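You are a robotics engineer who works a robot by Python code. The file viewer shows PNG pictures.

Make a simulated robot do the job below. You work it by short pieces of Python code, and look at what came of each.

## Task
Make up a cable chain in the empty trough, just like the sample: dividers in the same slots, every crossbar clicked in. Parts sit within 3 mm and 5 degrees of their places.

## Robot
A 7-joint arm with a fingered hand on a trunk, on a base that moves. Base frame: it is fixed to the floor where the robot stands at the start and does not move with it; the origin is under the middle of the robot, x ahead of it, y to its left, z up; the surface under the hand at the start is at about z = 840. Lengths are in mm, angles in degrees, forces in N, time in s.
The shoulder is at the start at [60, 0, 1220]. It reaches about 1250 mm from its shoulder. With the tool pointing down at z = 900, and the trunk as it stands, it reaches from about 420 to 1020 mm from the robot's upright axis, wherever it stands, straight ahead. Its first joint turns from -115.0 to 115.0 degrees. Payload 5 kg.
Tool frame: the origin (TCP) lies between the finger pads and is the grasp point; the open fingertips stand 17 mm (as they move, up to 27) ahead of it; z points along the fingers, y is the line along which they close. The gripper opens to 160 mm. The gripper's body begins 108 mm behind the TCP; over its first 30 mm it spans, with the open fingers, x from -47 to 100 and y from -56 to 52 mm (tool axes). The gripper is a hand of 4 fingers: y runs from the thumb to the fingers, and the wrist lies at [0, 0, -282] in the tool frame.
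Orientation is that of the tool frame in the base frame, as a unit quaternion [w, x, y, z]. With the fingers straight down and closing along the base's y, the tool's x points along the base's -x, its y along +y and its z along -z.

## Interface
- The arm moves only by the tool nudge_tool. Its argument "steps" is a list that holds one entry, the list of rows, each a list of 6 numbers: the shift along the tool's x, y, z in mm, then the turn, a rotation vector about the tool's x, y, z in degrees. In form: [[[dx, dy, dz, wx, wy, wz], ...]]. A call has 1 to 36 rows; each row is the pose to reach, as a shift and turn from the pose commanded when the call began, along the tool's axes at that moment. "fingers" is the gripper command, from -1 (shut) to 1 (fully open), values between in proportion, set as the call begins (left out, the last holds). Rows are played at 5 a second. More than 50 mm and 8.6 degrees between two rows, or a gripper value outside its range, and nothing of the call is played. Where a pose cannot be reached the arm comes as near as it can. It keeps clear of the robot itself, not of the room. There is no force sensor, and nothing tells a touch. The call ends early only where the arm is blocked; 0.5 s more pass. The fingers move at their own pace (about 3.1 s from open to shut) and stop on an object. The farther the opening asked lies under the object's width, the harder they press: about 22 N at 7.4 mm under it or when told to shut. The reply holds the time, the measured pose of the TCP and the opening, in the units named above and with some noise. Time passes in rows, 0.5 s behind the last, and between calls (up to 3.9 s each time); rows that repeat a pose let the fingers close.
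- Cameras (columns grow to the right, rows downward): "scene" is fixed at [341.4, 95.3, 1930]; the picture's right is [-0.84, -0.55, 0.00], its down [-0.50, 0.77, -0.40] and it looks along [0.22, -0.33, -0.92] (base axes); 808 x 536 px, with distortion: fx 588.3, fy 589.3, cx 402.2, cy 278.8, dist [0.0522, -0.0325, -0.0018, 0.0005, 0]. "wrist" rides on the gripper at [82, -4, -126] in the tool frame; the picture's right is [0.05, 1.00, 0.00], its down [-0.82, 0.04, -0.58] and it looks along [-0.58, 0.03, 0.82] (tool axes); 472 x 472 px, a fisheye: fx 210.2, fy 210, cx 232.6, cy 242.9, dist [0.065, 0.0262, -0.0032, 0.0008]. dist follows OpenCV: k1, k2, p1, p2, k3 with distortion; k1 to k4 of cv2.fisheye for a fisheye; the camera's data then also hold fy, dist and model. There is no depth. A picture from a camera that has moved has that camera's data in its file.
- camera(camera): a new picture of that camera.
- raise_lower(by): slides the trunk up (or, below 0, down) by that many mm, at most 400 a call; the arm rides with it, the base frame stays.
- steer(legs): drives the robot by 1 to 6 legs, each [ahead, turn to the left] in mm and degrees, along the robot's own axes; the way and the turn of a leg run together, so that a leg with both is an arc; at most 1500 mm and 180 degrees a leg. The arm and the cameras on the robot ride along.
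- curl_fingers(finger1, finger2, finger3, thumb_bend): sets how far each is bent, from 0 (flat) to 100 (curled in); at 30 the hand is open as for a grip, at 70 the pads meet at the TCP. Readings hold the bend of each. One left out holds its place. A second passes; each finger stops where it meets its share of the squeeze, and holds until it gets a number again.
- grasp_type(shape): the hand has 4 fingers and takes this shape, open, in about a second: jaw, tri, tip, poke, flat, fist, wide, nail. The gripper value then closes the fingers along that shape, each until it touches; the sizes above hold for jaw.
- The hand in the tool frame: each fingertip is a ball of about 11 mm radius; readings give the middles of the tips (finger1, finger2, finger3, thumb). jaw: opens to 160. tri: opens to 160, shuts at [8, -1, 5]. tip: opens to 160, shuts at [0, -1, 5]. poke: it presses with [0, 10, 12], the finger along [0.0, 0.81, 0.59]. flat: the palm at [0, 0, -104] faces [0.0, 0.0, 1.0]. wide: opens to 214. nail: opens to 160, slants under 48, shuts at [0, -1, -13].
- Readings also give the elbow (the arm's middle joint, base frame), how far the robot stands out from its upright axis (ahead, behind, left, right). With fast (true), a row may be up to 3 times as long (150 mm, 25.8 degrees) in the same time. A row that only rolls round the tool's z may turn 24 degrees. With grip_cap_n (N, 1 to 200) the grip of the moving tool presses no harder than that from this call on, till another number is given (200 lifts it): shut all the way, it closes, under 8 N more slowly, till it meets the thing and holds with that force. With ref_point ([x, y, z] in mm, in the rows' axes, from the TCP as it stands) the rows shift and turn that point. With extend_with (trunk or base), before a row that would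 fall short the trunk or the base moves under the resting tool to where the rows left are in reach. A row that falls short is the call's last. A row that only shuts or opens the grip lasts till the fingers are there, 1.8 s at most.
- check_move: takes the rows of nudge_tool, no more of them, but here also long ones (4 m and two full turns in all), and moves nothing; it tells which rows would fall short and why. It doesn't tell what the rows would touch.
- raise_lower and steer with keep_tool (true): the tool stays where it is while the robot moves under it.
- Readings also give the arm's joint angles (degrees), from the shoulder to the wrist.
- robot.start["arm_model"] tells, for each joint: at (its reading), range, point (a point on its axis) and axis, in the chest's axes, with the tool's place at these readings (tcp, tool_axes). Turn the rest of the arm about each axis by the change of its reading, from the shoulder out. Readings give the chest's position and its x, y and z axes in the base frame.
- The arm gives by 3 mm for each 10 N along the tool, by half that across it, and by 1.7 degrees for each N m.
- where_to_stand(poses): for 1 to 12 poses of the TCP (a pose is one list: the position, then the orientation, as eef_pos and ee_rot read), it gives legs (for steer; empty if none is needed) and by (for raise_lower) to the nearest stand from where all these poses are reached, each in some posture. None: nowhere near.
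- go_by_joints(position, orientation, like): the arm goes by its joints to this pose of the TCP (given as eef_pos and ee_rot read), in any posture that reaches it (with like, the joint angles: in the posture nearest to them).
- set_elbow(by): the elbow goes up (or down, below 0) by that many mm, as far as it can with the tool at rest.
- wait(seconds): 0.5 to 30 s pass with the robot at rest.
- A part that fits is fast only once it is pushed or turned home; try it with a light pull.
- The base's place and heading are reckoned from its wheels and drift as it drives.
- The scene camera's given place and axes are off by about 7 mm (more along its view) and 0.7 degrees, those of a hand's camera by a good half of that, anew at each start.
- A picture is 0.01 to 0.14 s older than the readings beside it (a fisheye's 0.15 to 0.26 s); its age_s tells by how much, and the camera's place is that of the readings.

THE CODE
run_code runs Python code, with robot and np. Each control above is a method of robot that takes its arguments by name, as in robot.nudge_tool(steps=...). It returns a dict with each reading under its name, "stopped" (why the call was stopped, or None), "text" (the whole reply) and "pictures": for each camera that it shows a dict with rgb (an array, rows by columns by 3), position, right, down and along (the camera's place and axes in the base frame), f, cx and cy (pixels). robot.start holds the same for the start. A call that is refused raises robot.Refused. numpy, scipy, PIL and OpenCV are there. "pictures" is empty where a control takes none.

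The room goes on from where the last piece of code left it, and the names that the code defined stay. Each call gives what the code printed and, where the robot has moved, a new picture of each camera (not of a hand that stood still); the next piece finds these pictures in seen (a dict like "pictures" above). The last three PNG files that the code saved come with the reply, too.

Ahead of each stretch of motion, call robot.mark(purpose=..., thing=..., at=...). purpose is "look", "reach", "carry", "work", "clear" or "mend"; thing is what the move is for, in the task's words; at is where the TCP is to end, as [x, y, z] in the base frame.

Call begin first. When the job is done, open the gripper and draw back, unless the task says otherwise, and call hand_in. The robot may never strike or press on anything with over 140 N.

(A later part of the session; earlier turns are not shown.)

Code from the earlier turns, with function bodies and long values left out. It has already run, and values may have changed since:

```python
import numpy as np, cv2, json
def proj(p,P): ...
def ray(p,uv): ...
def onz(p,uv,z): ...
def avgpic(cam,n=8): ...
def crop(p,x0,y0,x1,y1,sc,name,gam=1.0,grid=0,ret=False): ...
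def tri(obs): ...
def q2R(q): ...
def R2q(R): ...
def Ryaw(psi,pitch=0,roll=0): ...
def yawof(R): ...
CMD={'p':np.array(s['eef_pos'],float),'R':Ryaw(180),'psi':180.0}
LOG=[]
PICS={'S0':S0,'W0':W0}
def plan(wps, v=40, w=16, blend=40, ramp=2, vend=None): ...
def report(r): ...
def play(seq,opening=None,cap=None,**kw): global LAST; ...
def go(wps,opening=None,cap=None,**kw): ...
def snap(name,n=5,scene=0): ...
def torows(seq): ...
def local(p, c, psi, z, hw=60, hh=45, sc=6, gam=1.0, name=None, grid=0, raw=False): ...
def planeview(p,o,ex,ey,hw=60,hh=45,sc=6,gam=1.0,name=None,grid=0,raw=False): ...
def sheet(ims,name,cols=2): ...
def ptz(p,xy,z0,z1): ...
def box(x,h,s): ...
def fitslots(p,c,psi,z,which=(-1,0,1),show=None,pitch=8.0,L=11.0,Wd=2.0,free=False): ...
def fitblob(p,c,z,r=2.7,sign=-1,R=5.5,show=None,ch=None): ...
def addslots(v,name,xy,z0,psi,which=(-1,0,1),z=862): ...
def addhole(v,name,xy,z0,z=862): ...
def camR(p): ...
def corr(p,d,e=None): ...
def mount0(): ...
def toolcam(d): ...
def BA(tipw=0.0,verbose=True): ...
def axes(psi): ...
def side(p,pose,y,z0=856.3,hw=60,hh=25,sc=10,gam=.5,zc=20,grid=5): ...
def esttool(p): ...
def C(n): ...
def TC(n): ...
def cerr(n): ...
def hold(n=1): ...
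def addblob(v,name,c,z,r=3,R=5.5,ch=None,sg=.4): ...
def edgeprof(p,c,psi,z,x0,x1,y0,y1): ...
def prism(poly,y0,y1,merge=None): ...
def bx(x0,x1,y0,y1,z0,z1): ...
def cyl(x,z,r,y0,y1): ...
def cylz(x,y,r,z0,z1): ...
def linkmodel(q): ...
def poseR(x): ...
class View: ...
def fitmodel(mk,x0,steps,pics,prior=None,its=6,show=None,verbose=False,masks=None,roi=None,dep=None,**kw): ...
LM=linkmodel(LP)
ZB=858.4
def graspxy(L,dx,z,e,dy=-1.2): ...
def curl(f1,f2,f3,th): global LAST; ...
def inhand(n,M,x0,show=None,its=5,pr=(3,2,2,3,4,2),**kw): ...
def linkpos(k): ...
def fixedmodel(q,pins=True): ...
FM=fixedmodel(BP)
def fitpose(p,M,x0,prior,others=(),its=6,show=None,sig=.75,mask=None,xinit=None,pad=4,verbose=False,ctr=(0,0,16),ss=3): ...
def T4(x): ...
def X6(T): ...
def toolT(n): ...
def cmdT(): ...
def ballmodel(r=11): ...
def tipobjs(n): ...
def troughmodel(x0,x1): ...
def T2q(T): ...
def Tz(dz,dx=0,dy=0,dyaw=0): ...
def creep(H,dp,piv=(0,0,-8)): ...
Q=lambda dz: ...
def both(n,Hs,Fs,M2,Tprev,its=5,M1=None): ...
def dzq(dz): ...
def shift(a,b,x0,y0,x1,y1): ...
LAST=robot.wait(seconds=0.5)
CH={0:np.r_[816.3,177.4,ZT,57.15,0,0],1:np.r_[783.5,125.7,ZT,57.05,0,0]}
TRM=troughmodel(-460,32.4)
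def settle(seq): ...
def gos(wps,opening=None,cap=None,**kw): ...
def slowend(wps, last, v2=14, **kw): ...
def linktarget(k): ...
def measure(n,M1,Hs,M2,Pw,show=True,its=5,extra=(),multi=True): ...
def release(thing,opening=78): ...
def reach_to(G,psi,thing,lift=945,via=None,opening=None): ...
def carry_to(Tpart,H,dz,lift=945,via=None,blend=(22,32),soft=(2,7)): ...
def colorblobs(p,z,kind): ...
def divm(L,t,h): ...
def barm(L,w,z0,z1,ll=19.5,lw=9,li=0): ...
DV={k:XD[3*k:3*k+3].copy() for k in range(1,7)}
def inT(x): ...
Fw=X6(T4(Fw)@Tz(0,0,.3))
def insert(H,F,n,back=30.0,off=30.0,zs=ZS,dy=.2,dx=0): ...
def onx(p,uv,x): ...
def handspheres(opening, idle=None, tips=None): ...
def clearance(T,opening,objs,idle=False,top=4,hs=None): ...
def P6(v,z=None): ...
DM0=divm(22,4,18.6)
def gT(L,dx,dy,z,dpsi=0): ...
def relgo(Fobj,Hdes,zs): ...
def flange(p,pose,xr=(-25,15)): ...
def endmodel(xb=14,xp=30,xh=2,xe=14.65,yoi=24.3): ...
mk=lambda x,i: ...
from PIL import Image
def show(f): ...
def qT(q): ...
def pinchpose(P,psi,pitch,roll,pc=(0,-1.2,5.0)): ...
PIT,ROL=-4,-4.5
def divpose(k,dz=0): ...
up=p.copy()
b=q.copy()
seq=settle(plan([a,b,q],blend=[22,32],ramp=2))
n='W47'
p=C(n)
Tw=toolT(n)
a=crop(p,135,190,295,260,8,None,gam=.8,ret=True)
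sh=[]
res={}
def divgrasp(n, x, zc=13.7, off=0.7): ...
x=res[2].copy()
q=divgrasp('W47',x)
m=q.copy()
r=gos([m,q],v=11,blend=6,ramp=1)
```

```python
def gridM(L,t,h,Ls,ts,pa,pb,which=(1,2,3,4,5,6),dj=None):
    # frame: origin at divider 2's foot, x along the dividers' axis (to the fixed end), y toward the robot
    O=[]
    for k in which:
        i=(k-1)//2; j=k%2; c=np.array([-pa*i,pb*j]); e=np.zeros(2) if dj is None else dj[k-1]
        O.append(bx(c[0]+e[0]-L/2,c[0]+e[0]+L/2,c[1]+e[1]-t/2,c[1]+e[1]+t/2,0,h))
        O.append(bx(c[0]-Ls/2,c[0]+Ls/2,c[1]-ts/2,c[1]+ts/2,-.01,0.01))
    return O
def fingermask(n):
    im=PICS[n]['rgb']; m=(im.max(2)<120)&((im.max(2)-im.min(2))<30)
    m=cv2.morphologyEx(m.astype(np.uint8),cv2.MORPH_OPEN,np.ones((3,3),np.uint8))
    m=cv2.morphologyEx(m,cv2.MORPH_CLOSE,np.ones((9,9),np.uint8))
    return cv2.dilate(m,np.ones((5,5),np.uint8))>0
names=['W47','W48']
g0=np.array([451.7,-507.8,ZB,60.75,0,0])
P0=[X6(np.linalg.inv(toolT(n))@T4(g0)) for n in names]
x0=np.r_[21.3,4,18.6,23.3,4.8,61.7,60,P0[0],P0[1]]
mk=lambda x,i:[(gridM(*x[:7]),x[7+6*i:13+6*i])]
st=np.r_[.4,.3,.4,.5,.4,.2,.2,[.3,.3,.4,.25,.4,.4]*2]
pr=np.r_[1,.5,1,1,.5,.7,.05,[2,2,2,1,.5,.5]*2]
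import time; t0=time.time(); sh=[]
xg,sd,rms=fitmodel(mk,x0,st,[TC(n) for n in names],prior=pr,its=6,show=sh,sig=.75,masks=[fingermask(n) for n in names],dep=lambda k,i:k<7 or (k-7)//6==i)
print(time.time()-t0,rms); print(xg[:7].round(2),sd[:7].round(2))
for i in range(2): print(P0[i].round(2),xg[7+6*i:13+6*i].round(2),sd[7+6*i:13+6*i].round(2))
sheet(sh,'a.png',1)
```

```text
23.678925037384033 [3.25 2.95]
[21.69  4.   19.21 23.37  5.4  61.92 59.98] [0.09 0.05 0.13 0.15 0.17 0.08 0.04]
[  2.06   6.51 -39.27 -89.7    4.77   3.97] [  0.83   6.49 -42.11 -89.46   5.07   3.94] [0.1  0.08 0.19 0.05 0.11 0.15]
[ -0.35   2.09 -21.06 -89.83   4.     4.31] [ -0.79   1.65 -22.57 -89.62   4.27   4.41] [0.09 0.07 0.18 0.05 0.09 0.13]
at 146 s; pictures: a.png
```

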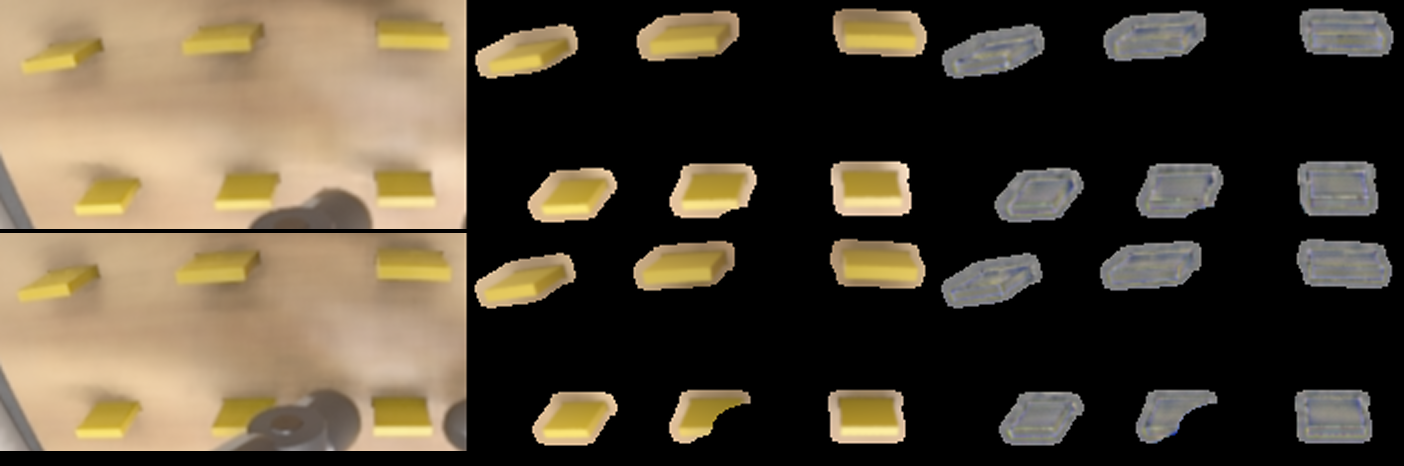

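```python
def drawhand(n,opening,sc=6,box=(100,170,370,320)):
    p=TC(n); a=crop(p,*box,sc,None,gam=.55,ret=True)
    Cn,Rr,Nm=handspheres(opening)
    for c,r_,nm in zip(Cn,Rr,Nm):
        if nm.startswith('idle'): continue
        d=c-p['position']; d/=np.linalg.norm(d); u=np.cross(d,[0,0,1.]); u/=np.linalg.norm(u); v=np.cross(d,u)
        t=np.linspace(0,2*np.pi,40); uv=proj(p,c+r_*(np.cos(t)[:,None]*u+np.sin(t)[:,None]*v))
        cv2.polylines(a,[np.round((uv-box[:2]+.5)*sc).astype(np.int32)],True,(0,255,255),1)
    return a
a=drawhand('W48',31,sc=5); Image.fromarray(a).save('a.png')
Tg=T4(xg[13:19]); c4=(Tg@[-61.9+10.85,0,19.2,1])[:3]; print('D4 corner in TC',c4.round(1))
p=TC('W48')
for xx in (10,12,14):
    d=ray(p,[179,233])[0]; t=(xx-p['position'][0])/d[0]; print(xx,(p['position']+t*d).round(1))
Cn,Rr,Nm=handspheres(31); print([(c.round(1).tolist(),round(float(np.linalg.norm(c-c4)-r_),1)) for c,r_,nm in zip(Cn,Rr,Nm) if nm=='thumb'])
for q,r in LOG[-30:]: print(r['time'],(np.array(r['eef_pos'])-q[:3]).round(1),q[:4].round(0))
```

```text
D4 corner in TC [-2.6 51.1  0.3]
10 [10.  39.3 14.3]
12 [12.  38.5 17.3]
14 [14.  37.6 20.4]
[([0.0, 28.2, -4.2], 12.2), ([0.0, 30.9, 0.6], 8.9), ([0.0, 33.6, 5.4], 6.7), ([0.0, 36.2, 10.2], 6.0), ([0.0, 38.9, 14.9], 7.0), ([0.0, 41.6, 19.7], 9.3), ([0.0, 41.6, 19.7], 7.8), ([0.0, 44.8, 27.3], 13.7), ([0.0, 48.0, 34.9], 20.4), ([0.0, 51.2, 42.5], 27.7), ([0.0, 54.4, 50.1], 35.2), ([0.0, 57.6, 57.7], 42.8)]
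61.4 [-0.5  0.5  1.1] [751.  75. 878.  56.]
66.3 [ 1.6  1.5 -1.5] [ 596. -477.  886.  172.]
68.0 [ 1.8  1.4 -1.9] [ 596. -477.  886.  172.]
72.7 [-0.1  2.1 -0.3] [723.  34. 919.  57.]
74.9 [1.1 1.  2.5] [723.  34. 874.  57.]
76.6 [-0.1  1.1 -1.4] [723.  34. 874.  57.]
80.9 [-1.1 -1.1 -2.1] [ 445. -442.  886.  -32.]
82.6 [-0.9 -1.  -2. ] [ 445. -442.  886.  -32.]
86.7 [1.  1.3 0. ] [692. -15. 919.  58.]
89.0 [0.1 0.6 2.1] [691. -14. 875.  58.]
90.7 [ 1.  -0.2  0.5] [691. -14. 875.  58.]
95.2 [-0.4  1.5 -0.4] [ 558. -621.  914.   69.]
96.5 [ 0.3  2.3 -2. ] [ 557. -621.  888.   70.]
98.0 [ 0.1  2.  -2. ] [ 557. -621.  888.   70.]
103.8 [ 1.   1.4 -0.3] [657. -64. 921. 237.]
106.1 [0.7 1.  3. ] [658. -64. 877. 237.]
107.8 [ 1.   1.4 -0.4] [658. -64. 877. 237.]
113.4 [ 0.3  0.  -1.2] [ 486. -565.  915.   75.]
114.8 [-0.3  1.6 -2. ] [ 484. -563.  887.   75.]
116.3 [-0.5  1.6 -2. ] [ 484. -563.  887.   75.]
120.3 [-1.   2.1 -0.2] [ 627. -113.  920.   58.]
122.5 [-0.1  0.7  3.4] [ 628. -113.  874.   58.]
124.2 [0.2 1.  0.7] [ 628. -113.  874.   58.]
128.0 [-0.5 -0.4 -2.1] [ 696. -550.  886.   46.]
130.1 [-0.4 -0.4 -2.2] [ 696. -550.  886.   46.]
136.5 [1.  0.7 0.6] [ 586. -172.  919.  237.]
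138.7 [0.4 1.2 2.7] [ 587. -172.  874.  237.]
141.7 [0.4 1.1 0.8] [ 587. -172.  922.  237.]
145.2 [ 0.5  1.2 -0.8] [ 452. -506.  899.  151.]
146.1 [1.1 1.1 1.1] [ 450. -508.  878.  151.]
at 146 s; pictures: a.png
```

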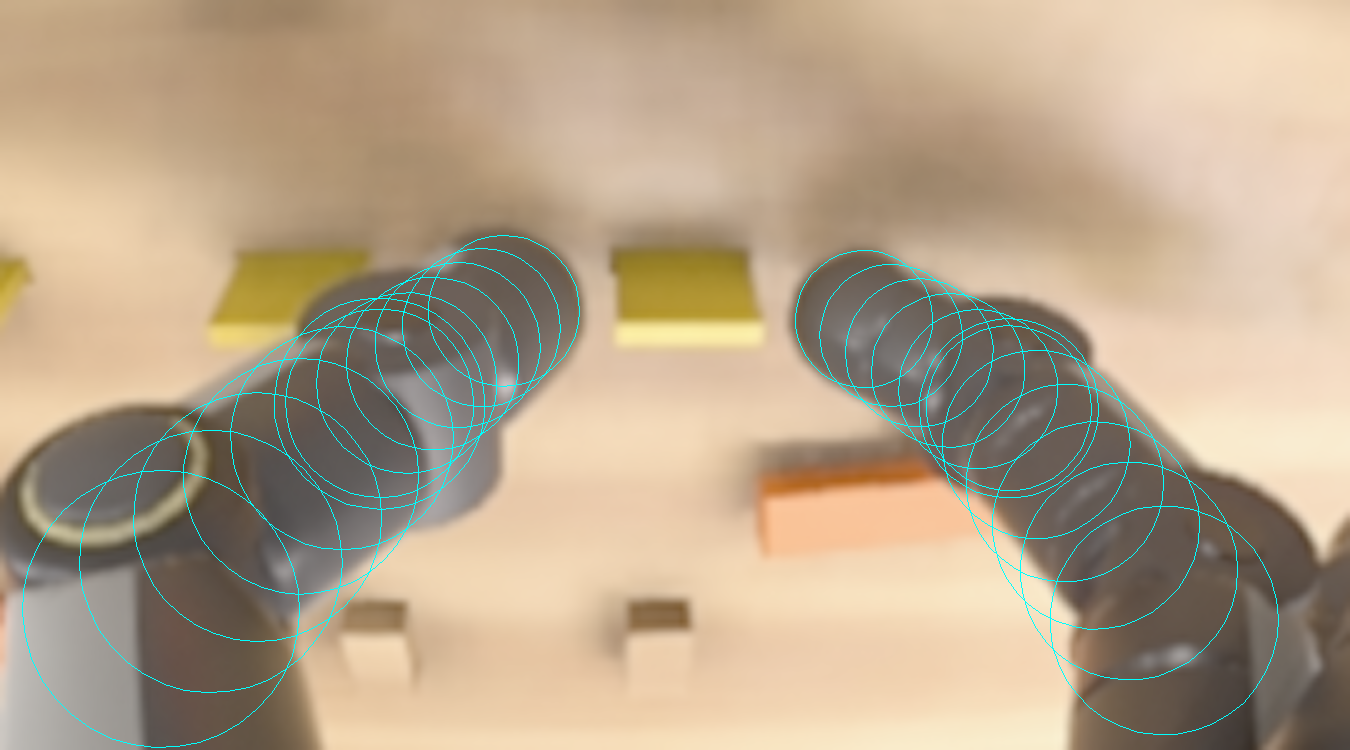

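```python
print(LAST['text'])
r=robot.camera(camera='wrist'); print({k:v for k,v in r.items() if k not in('pictures',)})
pc=r['pictures']['wrist']; print(pc['position'],PICS['W48']['position'],PICS['W47']['position'])
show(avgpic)
p2=avgpic('wrist',6); print(p2['position']); print(shift(PICS['W48'],p2,130,80,280,170))
```

```text
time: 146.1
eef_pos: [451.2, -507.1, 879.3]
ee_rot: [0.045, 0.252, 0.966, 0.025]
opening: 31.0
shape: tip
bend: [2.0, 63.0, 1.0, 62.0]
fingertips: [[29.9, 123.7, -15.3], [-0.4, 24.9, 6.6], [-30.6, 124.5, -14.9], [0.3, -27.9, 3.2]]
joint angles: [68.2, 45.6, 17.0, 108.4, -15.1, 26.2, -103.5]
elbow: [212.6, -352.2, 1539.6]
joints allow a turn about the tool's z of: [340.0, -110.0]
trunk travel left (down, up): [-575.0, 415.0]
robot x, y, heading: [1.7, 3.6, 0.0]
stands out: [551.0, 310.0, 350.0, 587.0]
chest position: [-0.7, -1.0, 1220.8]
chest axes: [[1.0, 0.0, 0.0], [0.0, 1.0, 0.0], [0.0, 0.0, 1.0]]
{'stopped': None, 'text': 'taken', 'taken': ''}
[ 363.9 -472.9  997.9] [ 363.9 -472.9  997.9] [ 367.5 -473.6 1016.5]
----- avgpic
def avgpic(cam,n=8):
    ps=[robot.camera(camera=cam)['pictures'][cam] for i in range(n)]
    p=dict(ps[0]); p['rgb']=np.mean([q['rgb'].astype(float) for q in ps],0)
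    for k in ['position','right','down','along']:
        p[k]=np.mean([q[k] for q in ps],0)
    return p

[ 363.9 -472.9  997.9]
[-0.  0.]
at 146 s; pictures: none, as the robot has not moved
```

```python
sv=dict(CMD); qq=LOG[-2][0]; CMD.update(p=qq[:3].copy(),psi=qq[3],pitch=qq[4],roll=qq[5],R=Ryaw(*qq[3:6]))
q=LOG[-1][0]; m=q.copy(); m[2]+=12
print(np.round(settle(plan([m,q],v=11,blend=6,ramp=1)),2)); CMD.update(sv)
L_,t_,h_=xg[:3]; DM1=divm(L_,t_,h_)
for i,n in enumerate(names):
    Tg=T4(xg[7+6*i:13+6*i]); out=[]
    for k in (2,4,6,1):
        ii=(k-1)//2; j=k%2; x0=X6(Tg@Tz(0,-xg[5]*ii,xg[6]*j))
        slot=([bx(-xg[3]/2,xg[3]/2,-xg[4]/2,xg[4]/2,-.01,.01)],x0)
        xx=fitpose(TC(n),DM1,x0,[1,1,.01,2,3,3],others=[slot],its=3,ctr=(0,0,9),mask=fingermask(n))
        D=np.linalg.inv(T4(x0))@T4(xx); print(n,k,X6(D).round(2),'top',(D@[0,0,h_,1])[:2].round(2))
a=crop(C('W48'),130,205,230,260,12,'a.png',gam=.6)
```

```text
[[ 450.79 -507.34  894.06  150.72   -4.03   -4.33]
 [ 450.12 -508.21  883.53  150.85   -4.05   -4.2 ]
 [ 450.12 -508.21  878.43  150.85   -4.05   -4.2 ]
 [ 450.12 -508.21  878.22  150.85   -4.05   -4.2 ]]
fit [  0.62   6.55 -42.11 -89.33   5.15   3.28] sd [0.55 0.28 0.01 0.74 1.18 1.63] rms 3.13 0.058
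W47 2 [-0.07 -0.2   0.01  0.13  0.08 -0.67] top [-0.04  0.02]
fit [  0.16  68.26 -36.63 -89.77   5.49   3.79] sd [0.49 0.31 0.01 0.71 1.09 1.46] rms 2.94 0.053
W47 4 [-0.1  -0.09 -0.   -0.34  0.4  -0.12] top [ 0.03 -0.05]
fit [ -0.7  130.12 -31.16 -89.65   5.75   2.87] sd [0.44 0.4  0.01 0.81 1.17 1.34] rms 3.54 0.075
W47 6 [-0.29 -0.36 -0.   -0.24  0.66 -1.05] top [-0.07 -0.01]
fit [ 60.27   6.64 -38.   -89.51   4.61   2.79] sd [0.43 0.41 0.01 0.58 1.27 1.33] rms 3.13 0.062
W47 1 [ 0.04 -0.39  0.03 -0.02 -0.46 -1.14] top [-0.12 -0.01]
fit [ -0.92   1.56 -22.57 -89.19   3.79   4.1 ] sd [0.4  0.23 0.01 0.72 0.96 1.21] rms 2.97 0.056
W48 2 [ 0.09 -0.13  0.02  0.47 -0.45 -0.34] top [-0.06 -0.02]
fit [ -1.45  63.35 -17.96 -89.34   3.1    3.78] sd [0.51 0.35 0.01 1.46 1.58 1.56] rms 3.46 0.061
W48 4 [ 0.04 -0.25  0.02  0.38 -1.14 -0.65] top [-0.34 -0.04]
fit [ -1.77 125.26 -13.35 -89.97   4.76   3.86] sd [0.42 0.37 0.01 0.77 1.07 1.26] rms 3.03 0.058
W48 6 [-0.12 -0.17  0.   -0.38  0.47 -0.52] top [0.04 0.01]
fit [ 58.91   1.6  -17.98 -89.23   3.84   4.09] sd [0.46 0.34 0.01 0.56 1.23 1.46] rms 2.58 0.044
W48 1 [ 0.1  -0.1   0.02  0.42 -0.4  -0.35] top [-0.03  0.02]
at 146 s; pictures: a.png
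```

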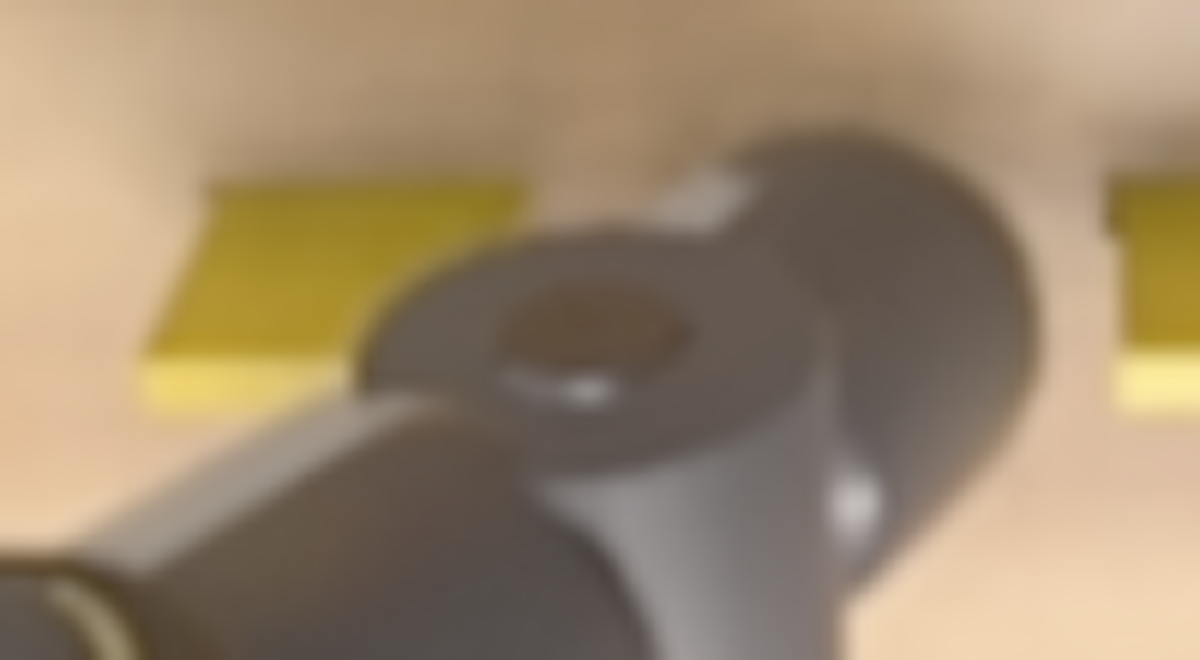

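```python
GP=xg[:7].copy(); GP[5]=62; GP[6]=60
DM=divm(22,4,19)
def fitgrid(n,x0=None,which=(1,2,3,4,5,6),its=4,show=None):
    if x0 is None: x0=X6(np.linalg.inv(toolT(n))@T4(G0))
    M=gridM(*GP,which=which)
    x,sd,rms=fitmodel(lambda x,i:[(M,x)],x0,[.3,.3,.4,.25,.4,.4],[TC(n)],prior=[2,2,2,1,.5,.5],its=its,show=show,sig=.75,masks=[fingermask(n)])
    print(n,'grid in tool',x.round(2),sd.round(2),rms,'world',X6(toolT(n)@T4(x)).round(2)); return x
def balls_in(Hd,n=None,op=20):
    # fingertip centres in the part's frame
    t=np.array([[0,-(10.7+op/2),-6.4,1],[0,12.7+op/2,-3.6,1]]); return (t@np.linalg.inv(T4(Hd)).T)[:,:3].round(2)
G0=X6(toolT('W48')@T4(xg[13:19])); print(G0.round(2), X6(toolT('W47')@T4(xg[7:13])).round(2))
print(balls_in(xg[13:19]))
q=hold()[0].copy(); a=np.radians(q[3]); q[:2]+=-1.3*np.array([np.cos(a),np.sin(a)]); q[2]-=2.8
r=play(settle([q]))
snap('W49',6); cerr('W49')
x49=fitgrid('W49',X6(Tz(2.8,1.3)@T4(xg[13:19]))); print(balls_in(x49))
```

```text
[ 452.44 -507.6   856.96   60.94    0.29    0.09] [ 453.07 -508.28  855.67   60.96    0.32   -0.05]
[[ 21.09   2.01  17.69]
 [-22.39   2.26  17.23]]
t 146.6 pos [450.7, -508.8, 878.2] cmd [ 451.3 -508.8  875.4] psi 150.8 err [-0.6  0.   2.8] roterr [ 0.67 -0.01  0.33] open 31.0 stopped None
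   tips [[29.9, 123.7, -15.3], [-0.4, 24.9, 6.6], [-30.6, 124.5, -14.9], [0.7, -26.3, 3.8]] J [67.6, 45.6, 16.5, 108.3, -15.3, 26.2, -103.0] chestz 1220.9
W49 est-cmd [-1.07  0.66  2.9 ] cam [-1.6  1.3  3. ] read [-0.6  0.   2.8] rot(world) [-0.53  0.3  -0.39]
W49 grid in tool [ -1.18   0.53 -20.78 -89.58   3.84   4.31] [0.08 0.07 0.13 0.05 0.1  0.12] [3.6] world [ 452.87 -508.82  857.68   60.9     0.27    0.23]
[[ 20.23   2.21  15.65]
 [-23.26   2.52  15.52]]
at 147 s; pictures: scene, wrist
```

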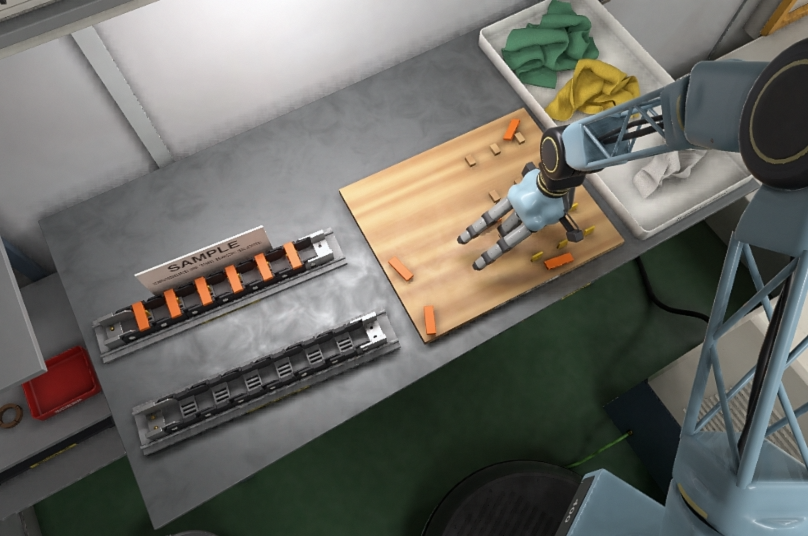

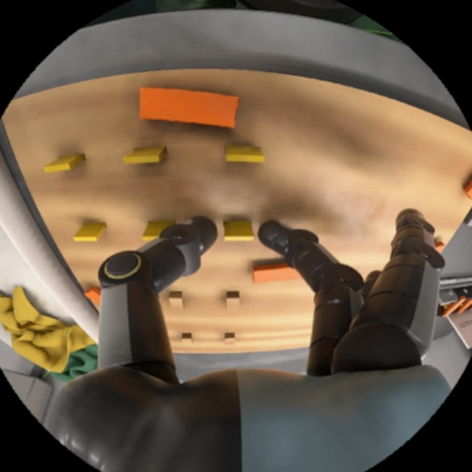

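```python
for a_,b_ in (('W47','W48'),('W48','W49')):
    print(a_,b_,'thumb knuckle',shift(PICS[a_],PICS[b_],170,227,190,242),'ring',shift(PICS[a_],PICS[b_],103,252,142,278),'finger',shift(PICS[a_],PICS[b_],272,228,300,250))
n='W49'; Tg=T4(x49)
for k in (2,4):
    ii=(k-1)//2; j=k%2; x0=X6(Tg@Tz(0,-62*ii,60*j))
    slot=([bx(-xg[3]/2,xg[3]/2,-xg[4]/2,xg[4]/2,-.01,.01)],x0)
    xx=fitpose(TC(n),DM1,x0,[1,1,.01,2,3,3],others=[slot],its=3,ctr=(0,0,9),mask=fingermask(n))
    D=np.linalg.inv(T4(x0))@T4(xx); print(n,k,X6(D).round(2),'top',(D@[0,0,h_,1])[:2].round(2))
sheet([crop(C(n),130,200,300,265,7,None,gam=.55,ret=True) for n in ('W47','W48','W49')],'a.png',1)
s=avgpic('scene',8); crop(s,500,170,620,270,10,'b.png',gam=.7)
```

```text
W47 W48 thumb knuckle [-0.1   0.01] ring [-0.02  0.05] finger [ 0.41 -0.38]
W48 W49 thumb knuckle [0.28 0.14] ring [-0.13  0.02] finger [ 0.09 -0.11]
fit [ -0.93   0.56 -20.78 -89.54   3.69   5.14] sd [0.45 0.23 0.01 0.71 0.92 1.36] rms 3.22 0.064
W49 2 [-0.03  0.25 -0.02  0.05 -0.15  0.83] top [-0.08 -0.02]
fit [ -1.79  62.54 -16.63 -88.93   3.97   3.64] sd [0.46 0.32 0.01 1.21 1.49 1.4 ] rms 4.75 0.096
W49 4 [-0.15 -0.16  0.    0.64  0.18 -0.71] top [-0.09  0.08]
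at 147 s; pictures: a.png, b.png
```

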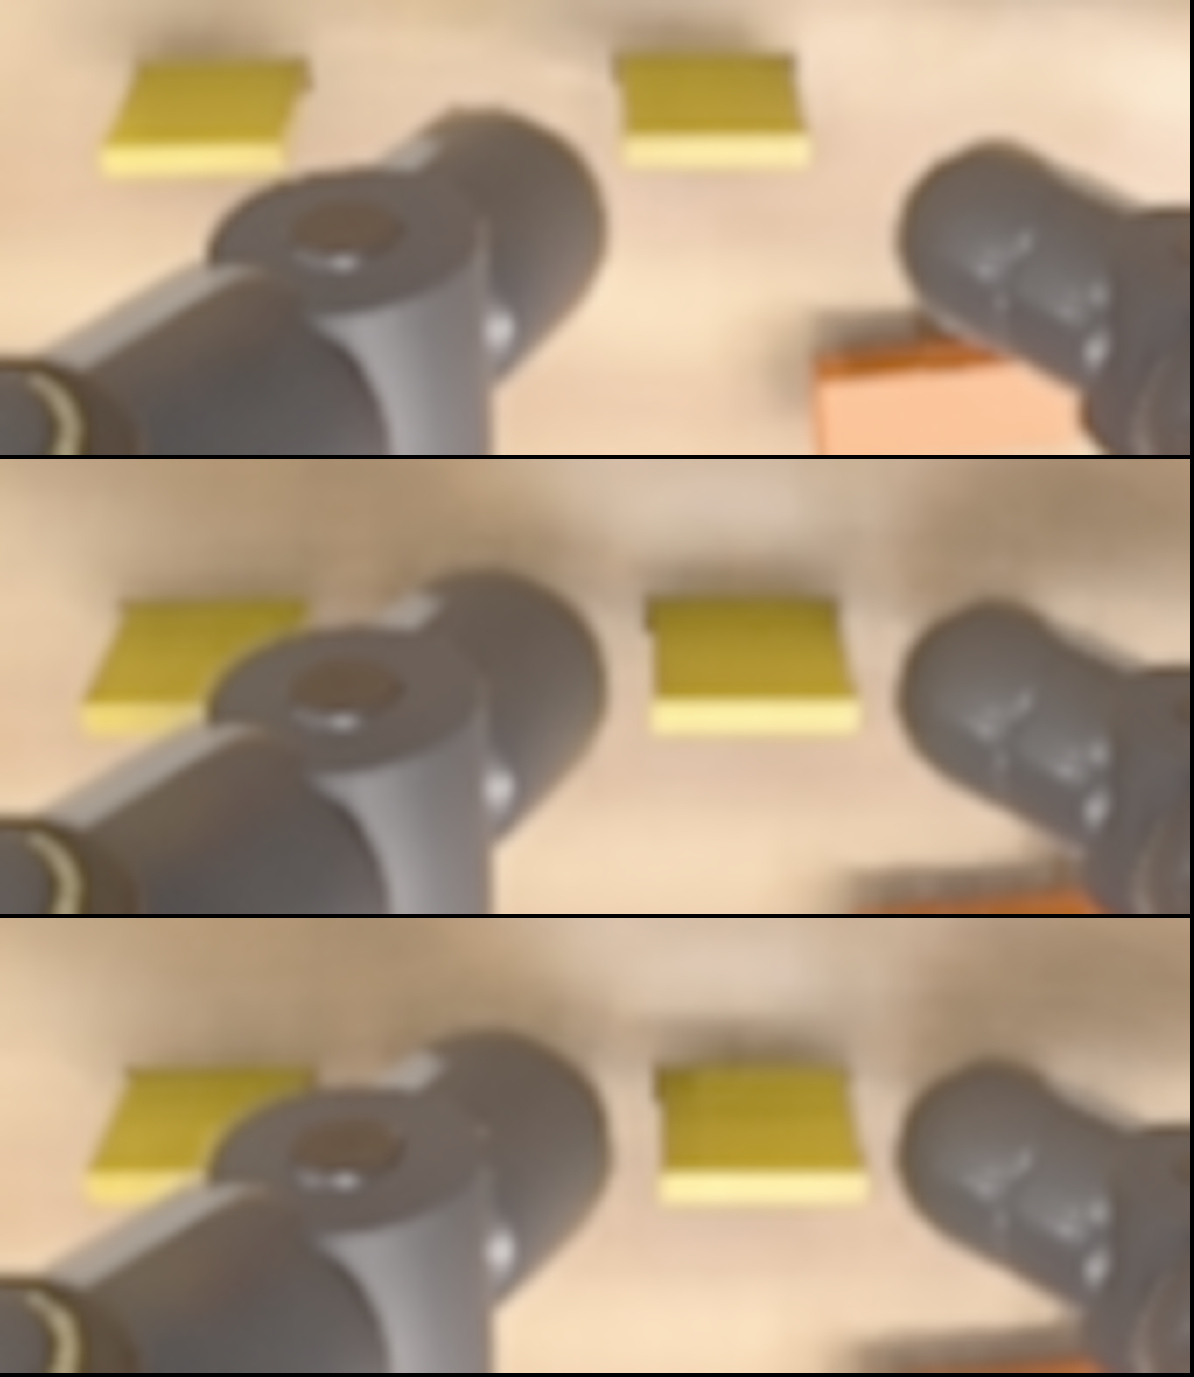

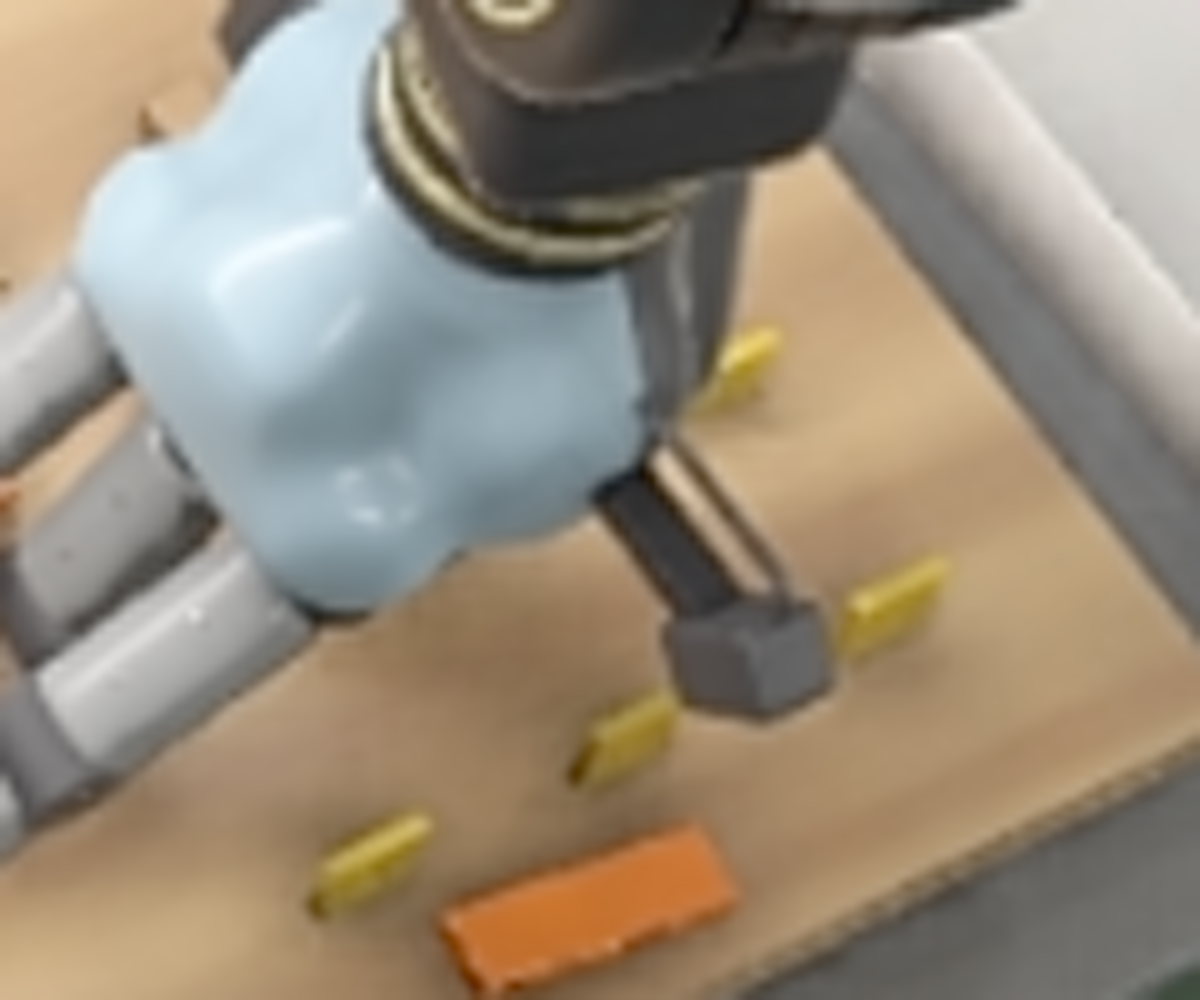

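```python
q=hold()[0].copy(); q[2]+=3.0
r=play(settle([q])+[q])
snap('W50',6); cerr('W50')
x50=fitgrid('W50',X6(Tz(-1.5,.8)@T4(x49))); print(balls_in(x50))
print('thumb knuckle',shift(PICS['W47'],PICS['W50'],170,227,190,242))
crop(C('W50'),170,195,310,265,9,'a.png',gam=.55)
```

```text
t 147.4 pos [450.3, -509.0, 879.7] cmd [ 451.3 -508.8  878.4] psi 150.8 err [-1.  -0.2  1.3] roterr [ 0.42 -0.06  0.22] open 29.3 stopped None
   tips [[29.9, 123.7, -15.3], [-0.4, 24.9, 6.6], [-30.6, 124.5, -14.9], [-0.2, -27.9, 3.9]] J [67.8, 45.5, 16.8, 108.2, -15.2, 26.3, -103.2] chestz 1220.7
W50 est-cmd [-0.66  1.26  1.67] cam [-0.4  2.7  2.1] read [-1.  -0.2  1.3] rot(world) [-0.4   0.12 -0.32]
W50 grid in tool [  0.02   0.93 -21.5  -89.61   3.96   4.16] [0.08 0.06 0.12 0.05 0.09 0.12] [3.31] world [ 452.18 -507.9   858.63   60.94    0.18   -0.01]
[[ 20.53   1.03  16.53]
 [-22.96   1.31  16.31]]
thumb knuckle [ 0.05 -0.14]
at 147 s; pictures: scene, wrist, a.png
```

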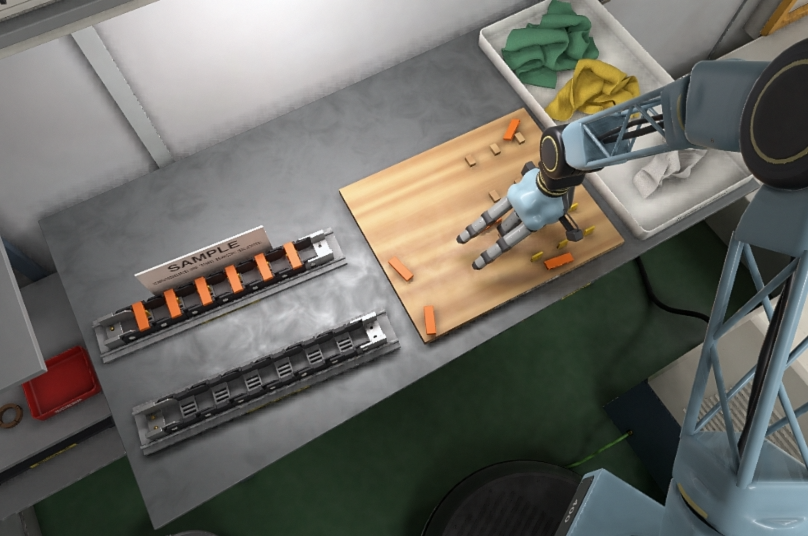

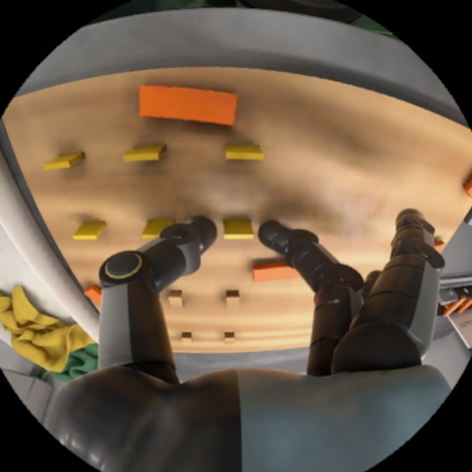

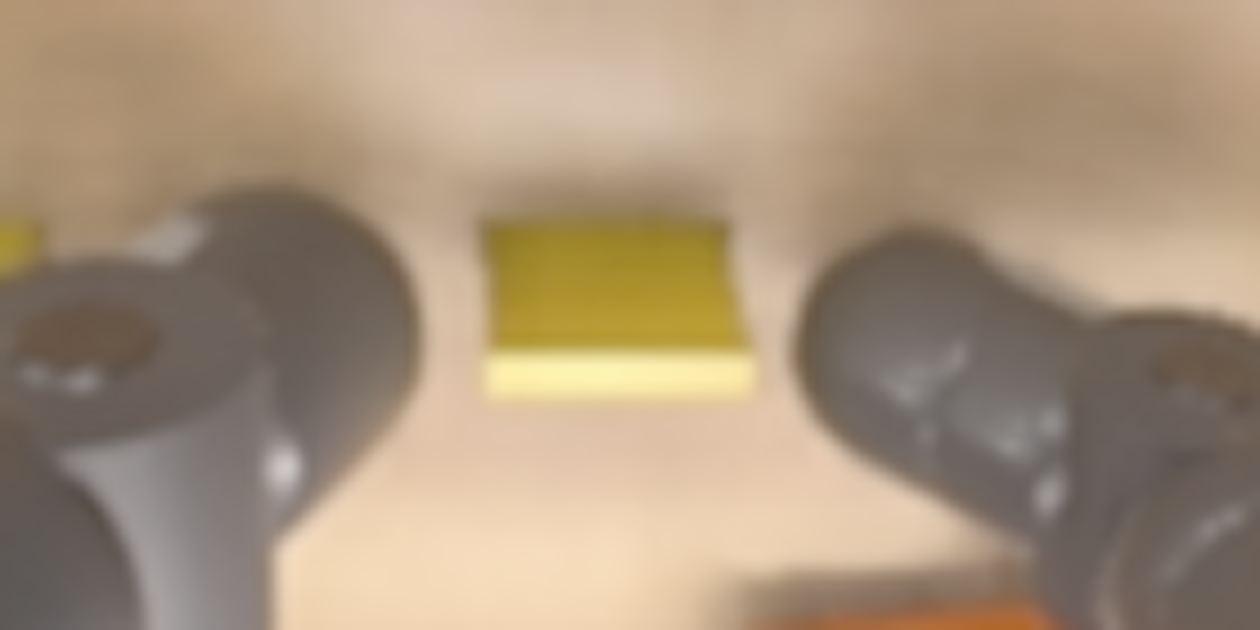

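```python
r=play(hold(1),opening=12); print(r['bend'])
global LAST
r=robot.curl_fingers(finger1=0,finger3=0); LAST=r; report(r); print(r['bend'],r['shape'])
snap('W51',8); cerr('W51')
x51=fitgrid('W51',x50,which=(1,3,4,5,6))
sh=[]
Hd=fitpose(TC('W51'),DM1,x51,[1,1,.3,2,3,3],others=tipobjs('W51'),its=4,ctr=(0,0,9),show=sh)
print(X6(np.linalg.inv(T4(x51))@T4(Hd)).round(2))
crop(C('W51'),170,195,310,265,9,'a.png',gam=.55)
```

```text
t 148.7 pos [451.2, -508.8, 878.5] cmd [ 451.3 -508.8  878.4] psi 150.8 err [-0.1  0.   0.1] roterr [ 0.25 -0.26  0.22] open 19.6 stopped None
   tips [[29.8, 113.3, -6.8], [0.7, 18.6, 5.3], [-30.0, 111.6, -2.5], [-0.1, -20.6, 3.4]] J [68.1, 45.7, 17.0, 108.2, -15.2, 26.3, -103.4] chestz 1220.7
[11.0, 66.0, 12.0, 65.0]
t 149.7 pos [451.3, -508.7, 878.4] cmd [ 451.3 -508.8  878.4] psi 150.8 err [ 0.   0.1 -0. ] roterr [ 0.25 -0.26  0.22] open 134.0 stopped None
   tips [[30.1, 125.2, -15.5], [0.7, 18.6, 5.3], [-29.0, 116.7, -8.3], [-0.1, -20.6, 3.4]] J [68.1, 45.7, 17.1, 108.2, -15.2, 26.3, -103.5] chestz 1220.7
[2.0, 66.0, 8.0, 65.0] fingers
W51 est-cmd [-0.43  0.17 -0.01] cam [-0.9  0.2 -0. ] read [ 0.   0.1 -0. ] rot(world) [-0.32 -0.03 -0.27]
W51 grid in tool [  0.14   0.64 -20.37 -89.63   4.2    4.25] [0.09 0.09 0.2  0.05 0.12 0.13] [3.01] world [ 452.39 -508.67  858.09   60.95    0.29   -0.02]
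fit [ -0.09  -0.52 -20.04 -90.65   4.26   4.13] sd [0.46 0.41 0.23 0.94 1.24 1.33] rms 6.45 0.167
[ 1.12 -0.22  0.43 -1.02 -0.02 -0.05]
at 150 s; pictures: scene, wrist, a.png
```

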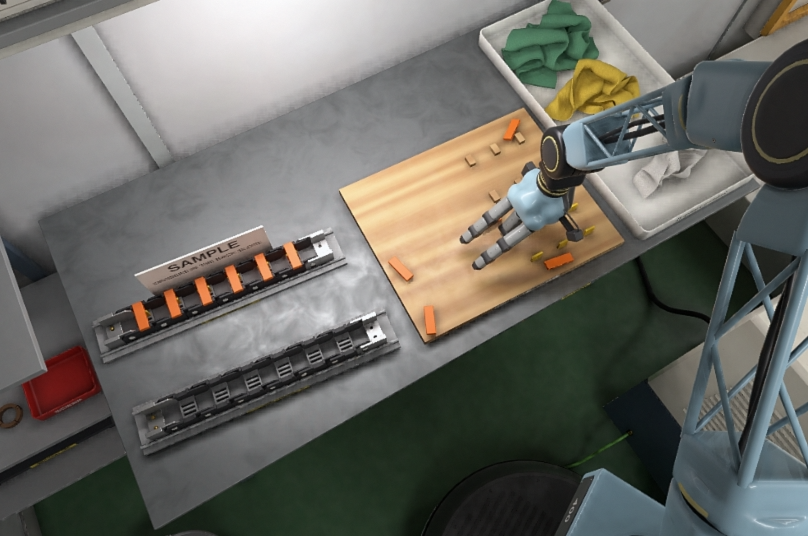

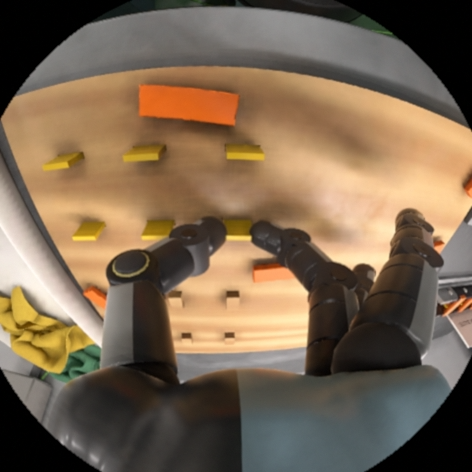

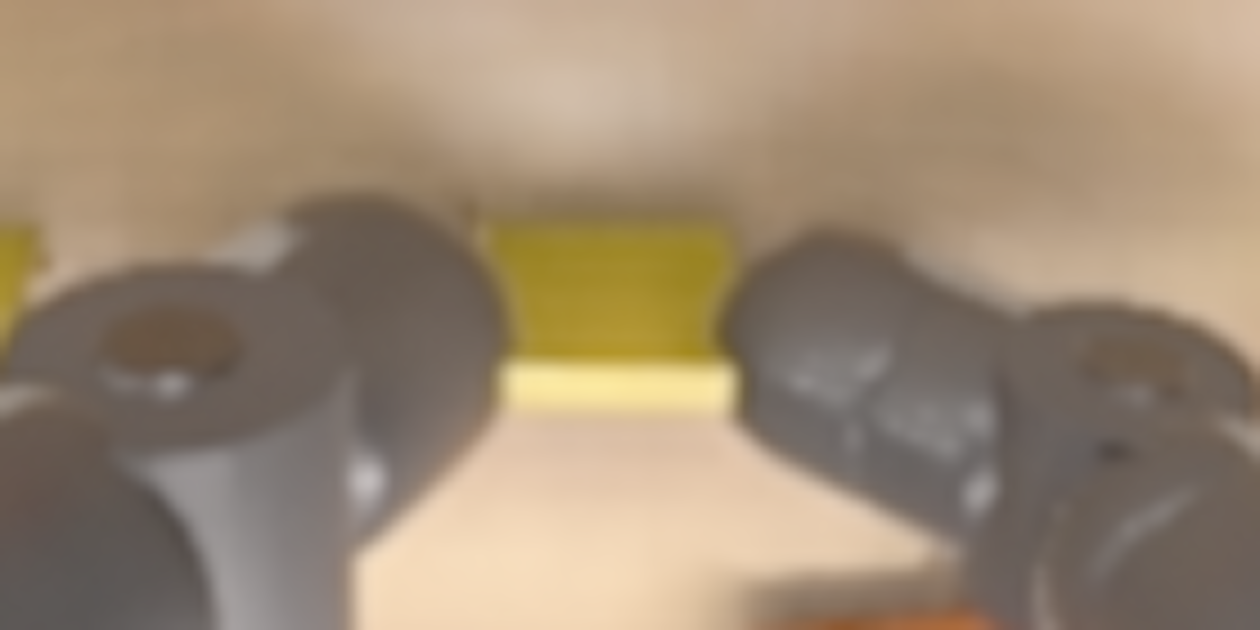

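```python
Hd0=np.array([0.05,-.4,-20.3,-89.9,4.2,4.25])
def slotT(k): return T4(np.array(CH[k],float))@Tz(7,0,-8)
carry_to.psi=147
robot.mark(purpose='carry',thing='divider',at=[round(float(g)) for g in (slotT(1)@np.linalg.inv(T4(Hd0)))[:3,3]])
r=carry_to(slotT(1),Hd0,20,soft=(2,6,12))
snap('W52',8); cerr('W52'); print(r['bend'])
crop(C('W52'),160,165,320,275,8,'a.png',gam=.55)
```

```text
t 155.0 pos [786.5, 120.9, 899.5] cmd [786.3 119.1 898.7] psi 146.9 err [0.2 1.8 0.8] roterr [-0.15  0.03  0.12] open 135.2 stopped None
   tips [[29.7, 125.7, -15.6], [0.7, 18.6, 5.3], [-29.4, 116.2, -7.4], [-0.1, -20.6, 3.4]] J [-4.7, 47.9, 6.4, 96.0, -8.5, 30.4, -41.1] chestz 1220.4
W52 est-cmd [0.33 2.13 0.01] cam [ 0.4  2.4 -0.8] read [0.2 1.8 0.8] rot(world) [ 0.1  -0.2  -0.18]
[1.0, 66.0, 8.0, 65.0]
at 155 s; pictures: scene, wrist, a.png
```

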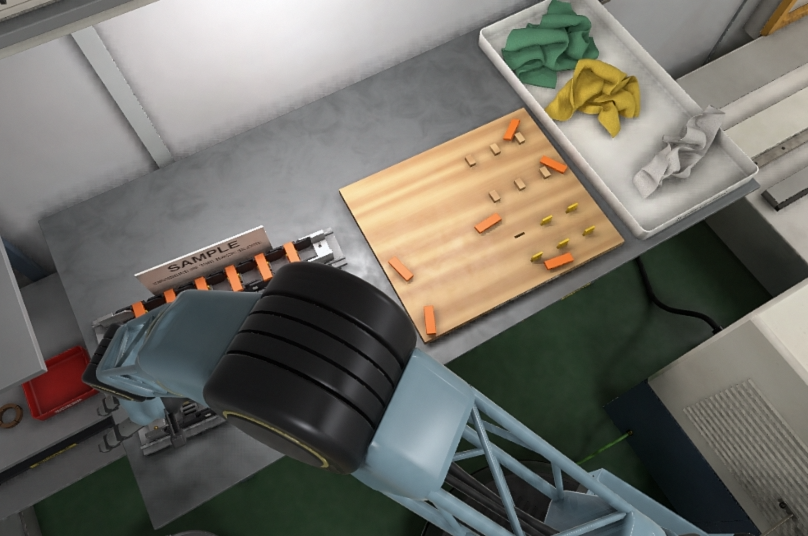

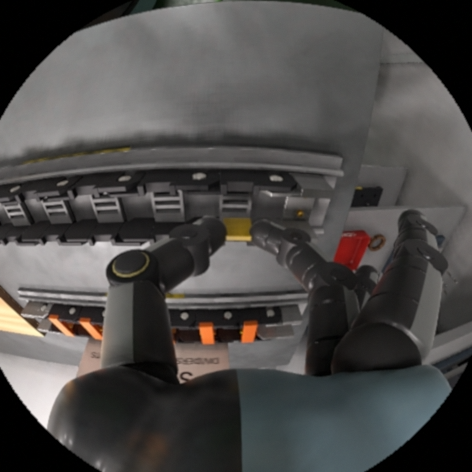

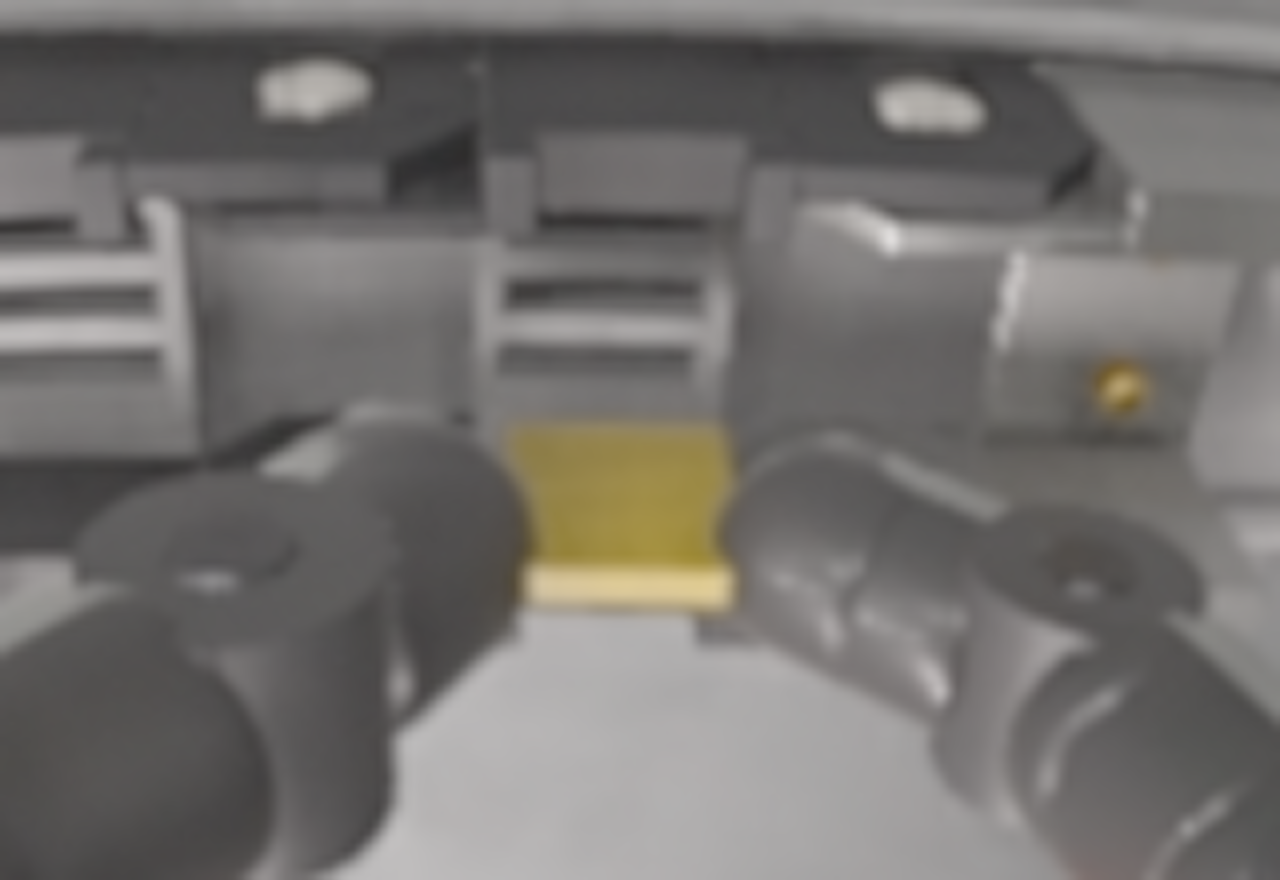

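```python
def handmask(n,op=20,grow=2.5):
    p=TC(n); m=np.zeros((472,472),np.uint8); Cn,Rr,Nm=handspheres(op)
    for c,r_,nm in zip(Cn,Rr,Nm):
        d=c-p['position']; d/=np.linalg.norm(d); u=np.cross(d,[0,0,1.]); u/=np.linalg.norm(u); v=np.cross(d,u); t=np.linspace(0,2*np.pi,24)
        g=grow+(4 if c[2]>8 else 0)
        cv2.fillConvexPoly(m,np.round(proj(p,c+(r_+g)*(np.cos(t)[:,None]*u+np.sin(t)[:,None]*v))).astype(np.int32),1)
    return m>0
n='W52'; Ti=np.linalg.inv(toolT(n)); hm=handmask(n)
def divM(f=5,L=21.8,t=4,h=19.2): return [bx(-L/2,L/2,-t/2,t/2,-f,h)]
sh=[]
x,sd,rms=fitmodel(lambda x,i:[(divM(x[6]),x[:6])]+tipobjs(n),np.r_[Hd0,5],[.3,.3,.4,.7,1,1,.6],[TC(n)],prior=[.5,1,.3,1.5,1.5,.7,3],its=5,show=sh,sig=.75,roi=lambda x,i:[(divM(x[6]),x[:6])])
print(x.round(2),sd.round(2),rms); Hd=x[:6]; foot=x[6]
FL_={}
for k in (1,2):
    F0=X6(Ti@T4(np.array(CH[k],float)))
    oth=[(divM(foot),Hd),(TRM,X6(Ti@T4(Fw)))]+[(LM if j else FM,X6(Ti@T4(np.array(CH[j],float)))) for j in (k-1,k+1)]
    FL_[k]=fitpose(TC(n),LM,F0,[1.5,1.5,1.5,1,.3,.3],others=oth,its=5,show=sh,mask=hm); print('  F0',F0.round(2))
print(X6(np.linalg.inv(T4(FL_[1]))@T4(Hd)).round(2), X6(np.linalg.inv(T4(FL_[1]))@T4(FL_[2])).round(2))
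sheet(sh,'a.png',1)
```

```text
[ -0.34  -0.28 -20.04 -91.28   5.05   4.53   4.77] [0.23 0.25 0.23 0.7  0.74 0.6  0.62] [6.61]
fit [  9.96   3.12 -47.28 -90.16   4.42   4.7 ] sd [0.17 0.11 0.34 0.13 0.23 0.16] rms 6.13 0.152
  F0 [  9.32   2.21 -47.17 -89.7    4.38   4.38]
fit [  8.83  62.87 -43.95 -90.07   4.41   4.64] sd [0.14 0.13 0.27 0.12 0.16 0.12] rms 5.76 0.149
  F0 [  9.29  61.84 -42.59 -90.     4.4    4.36]
[ 1.32 -8.01 28.17 -1.16  0.54 -0.07] [-59.83  -1.4   -1.17   0.09  -0.    -0.06]
at 155 s; pictures: a.png
```

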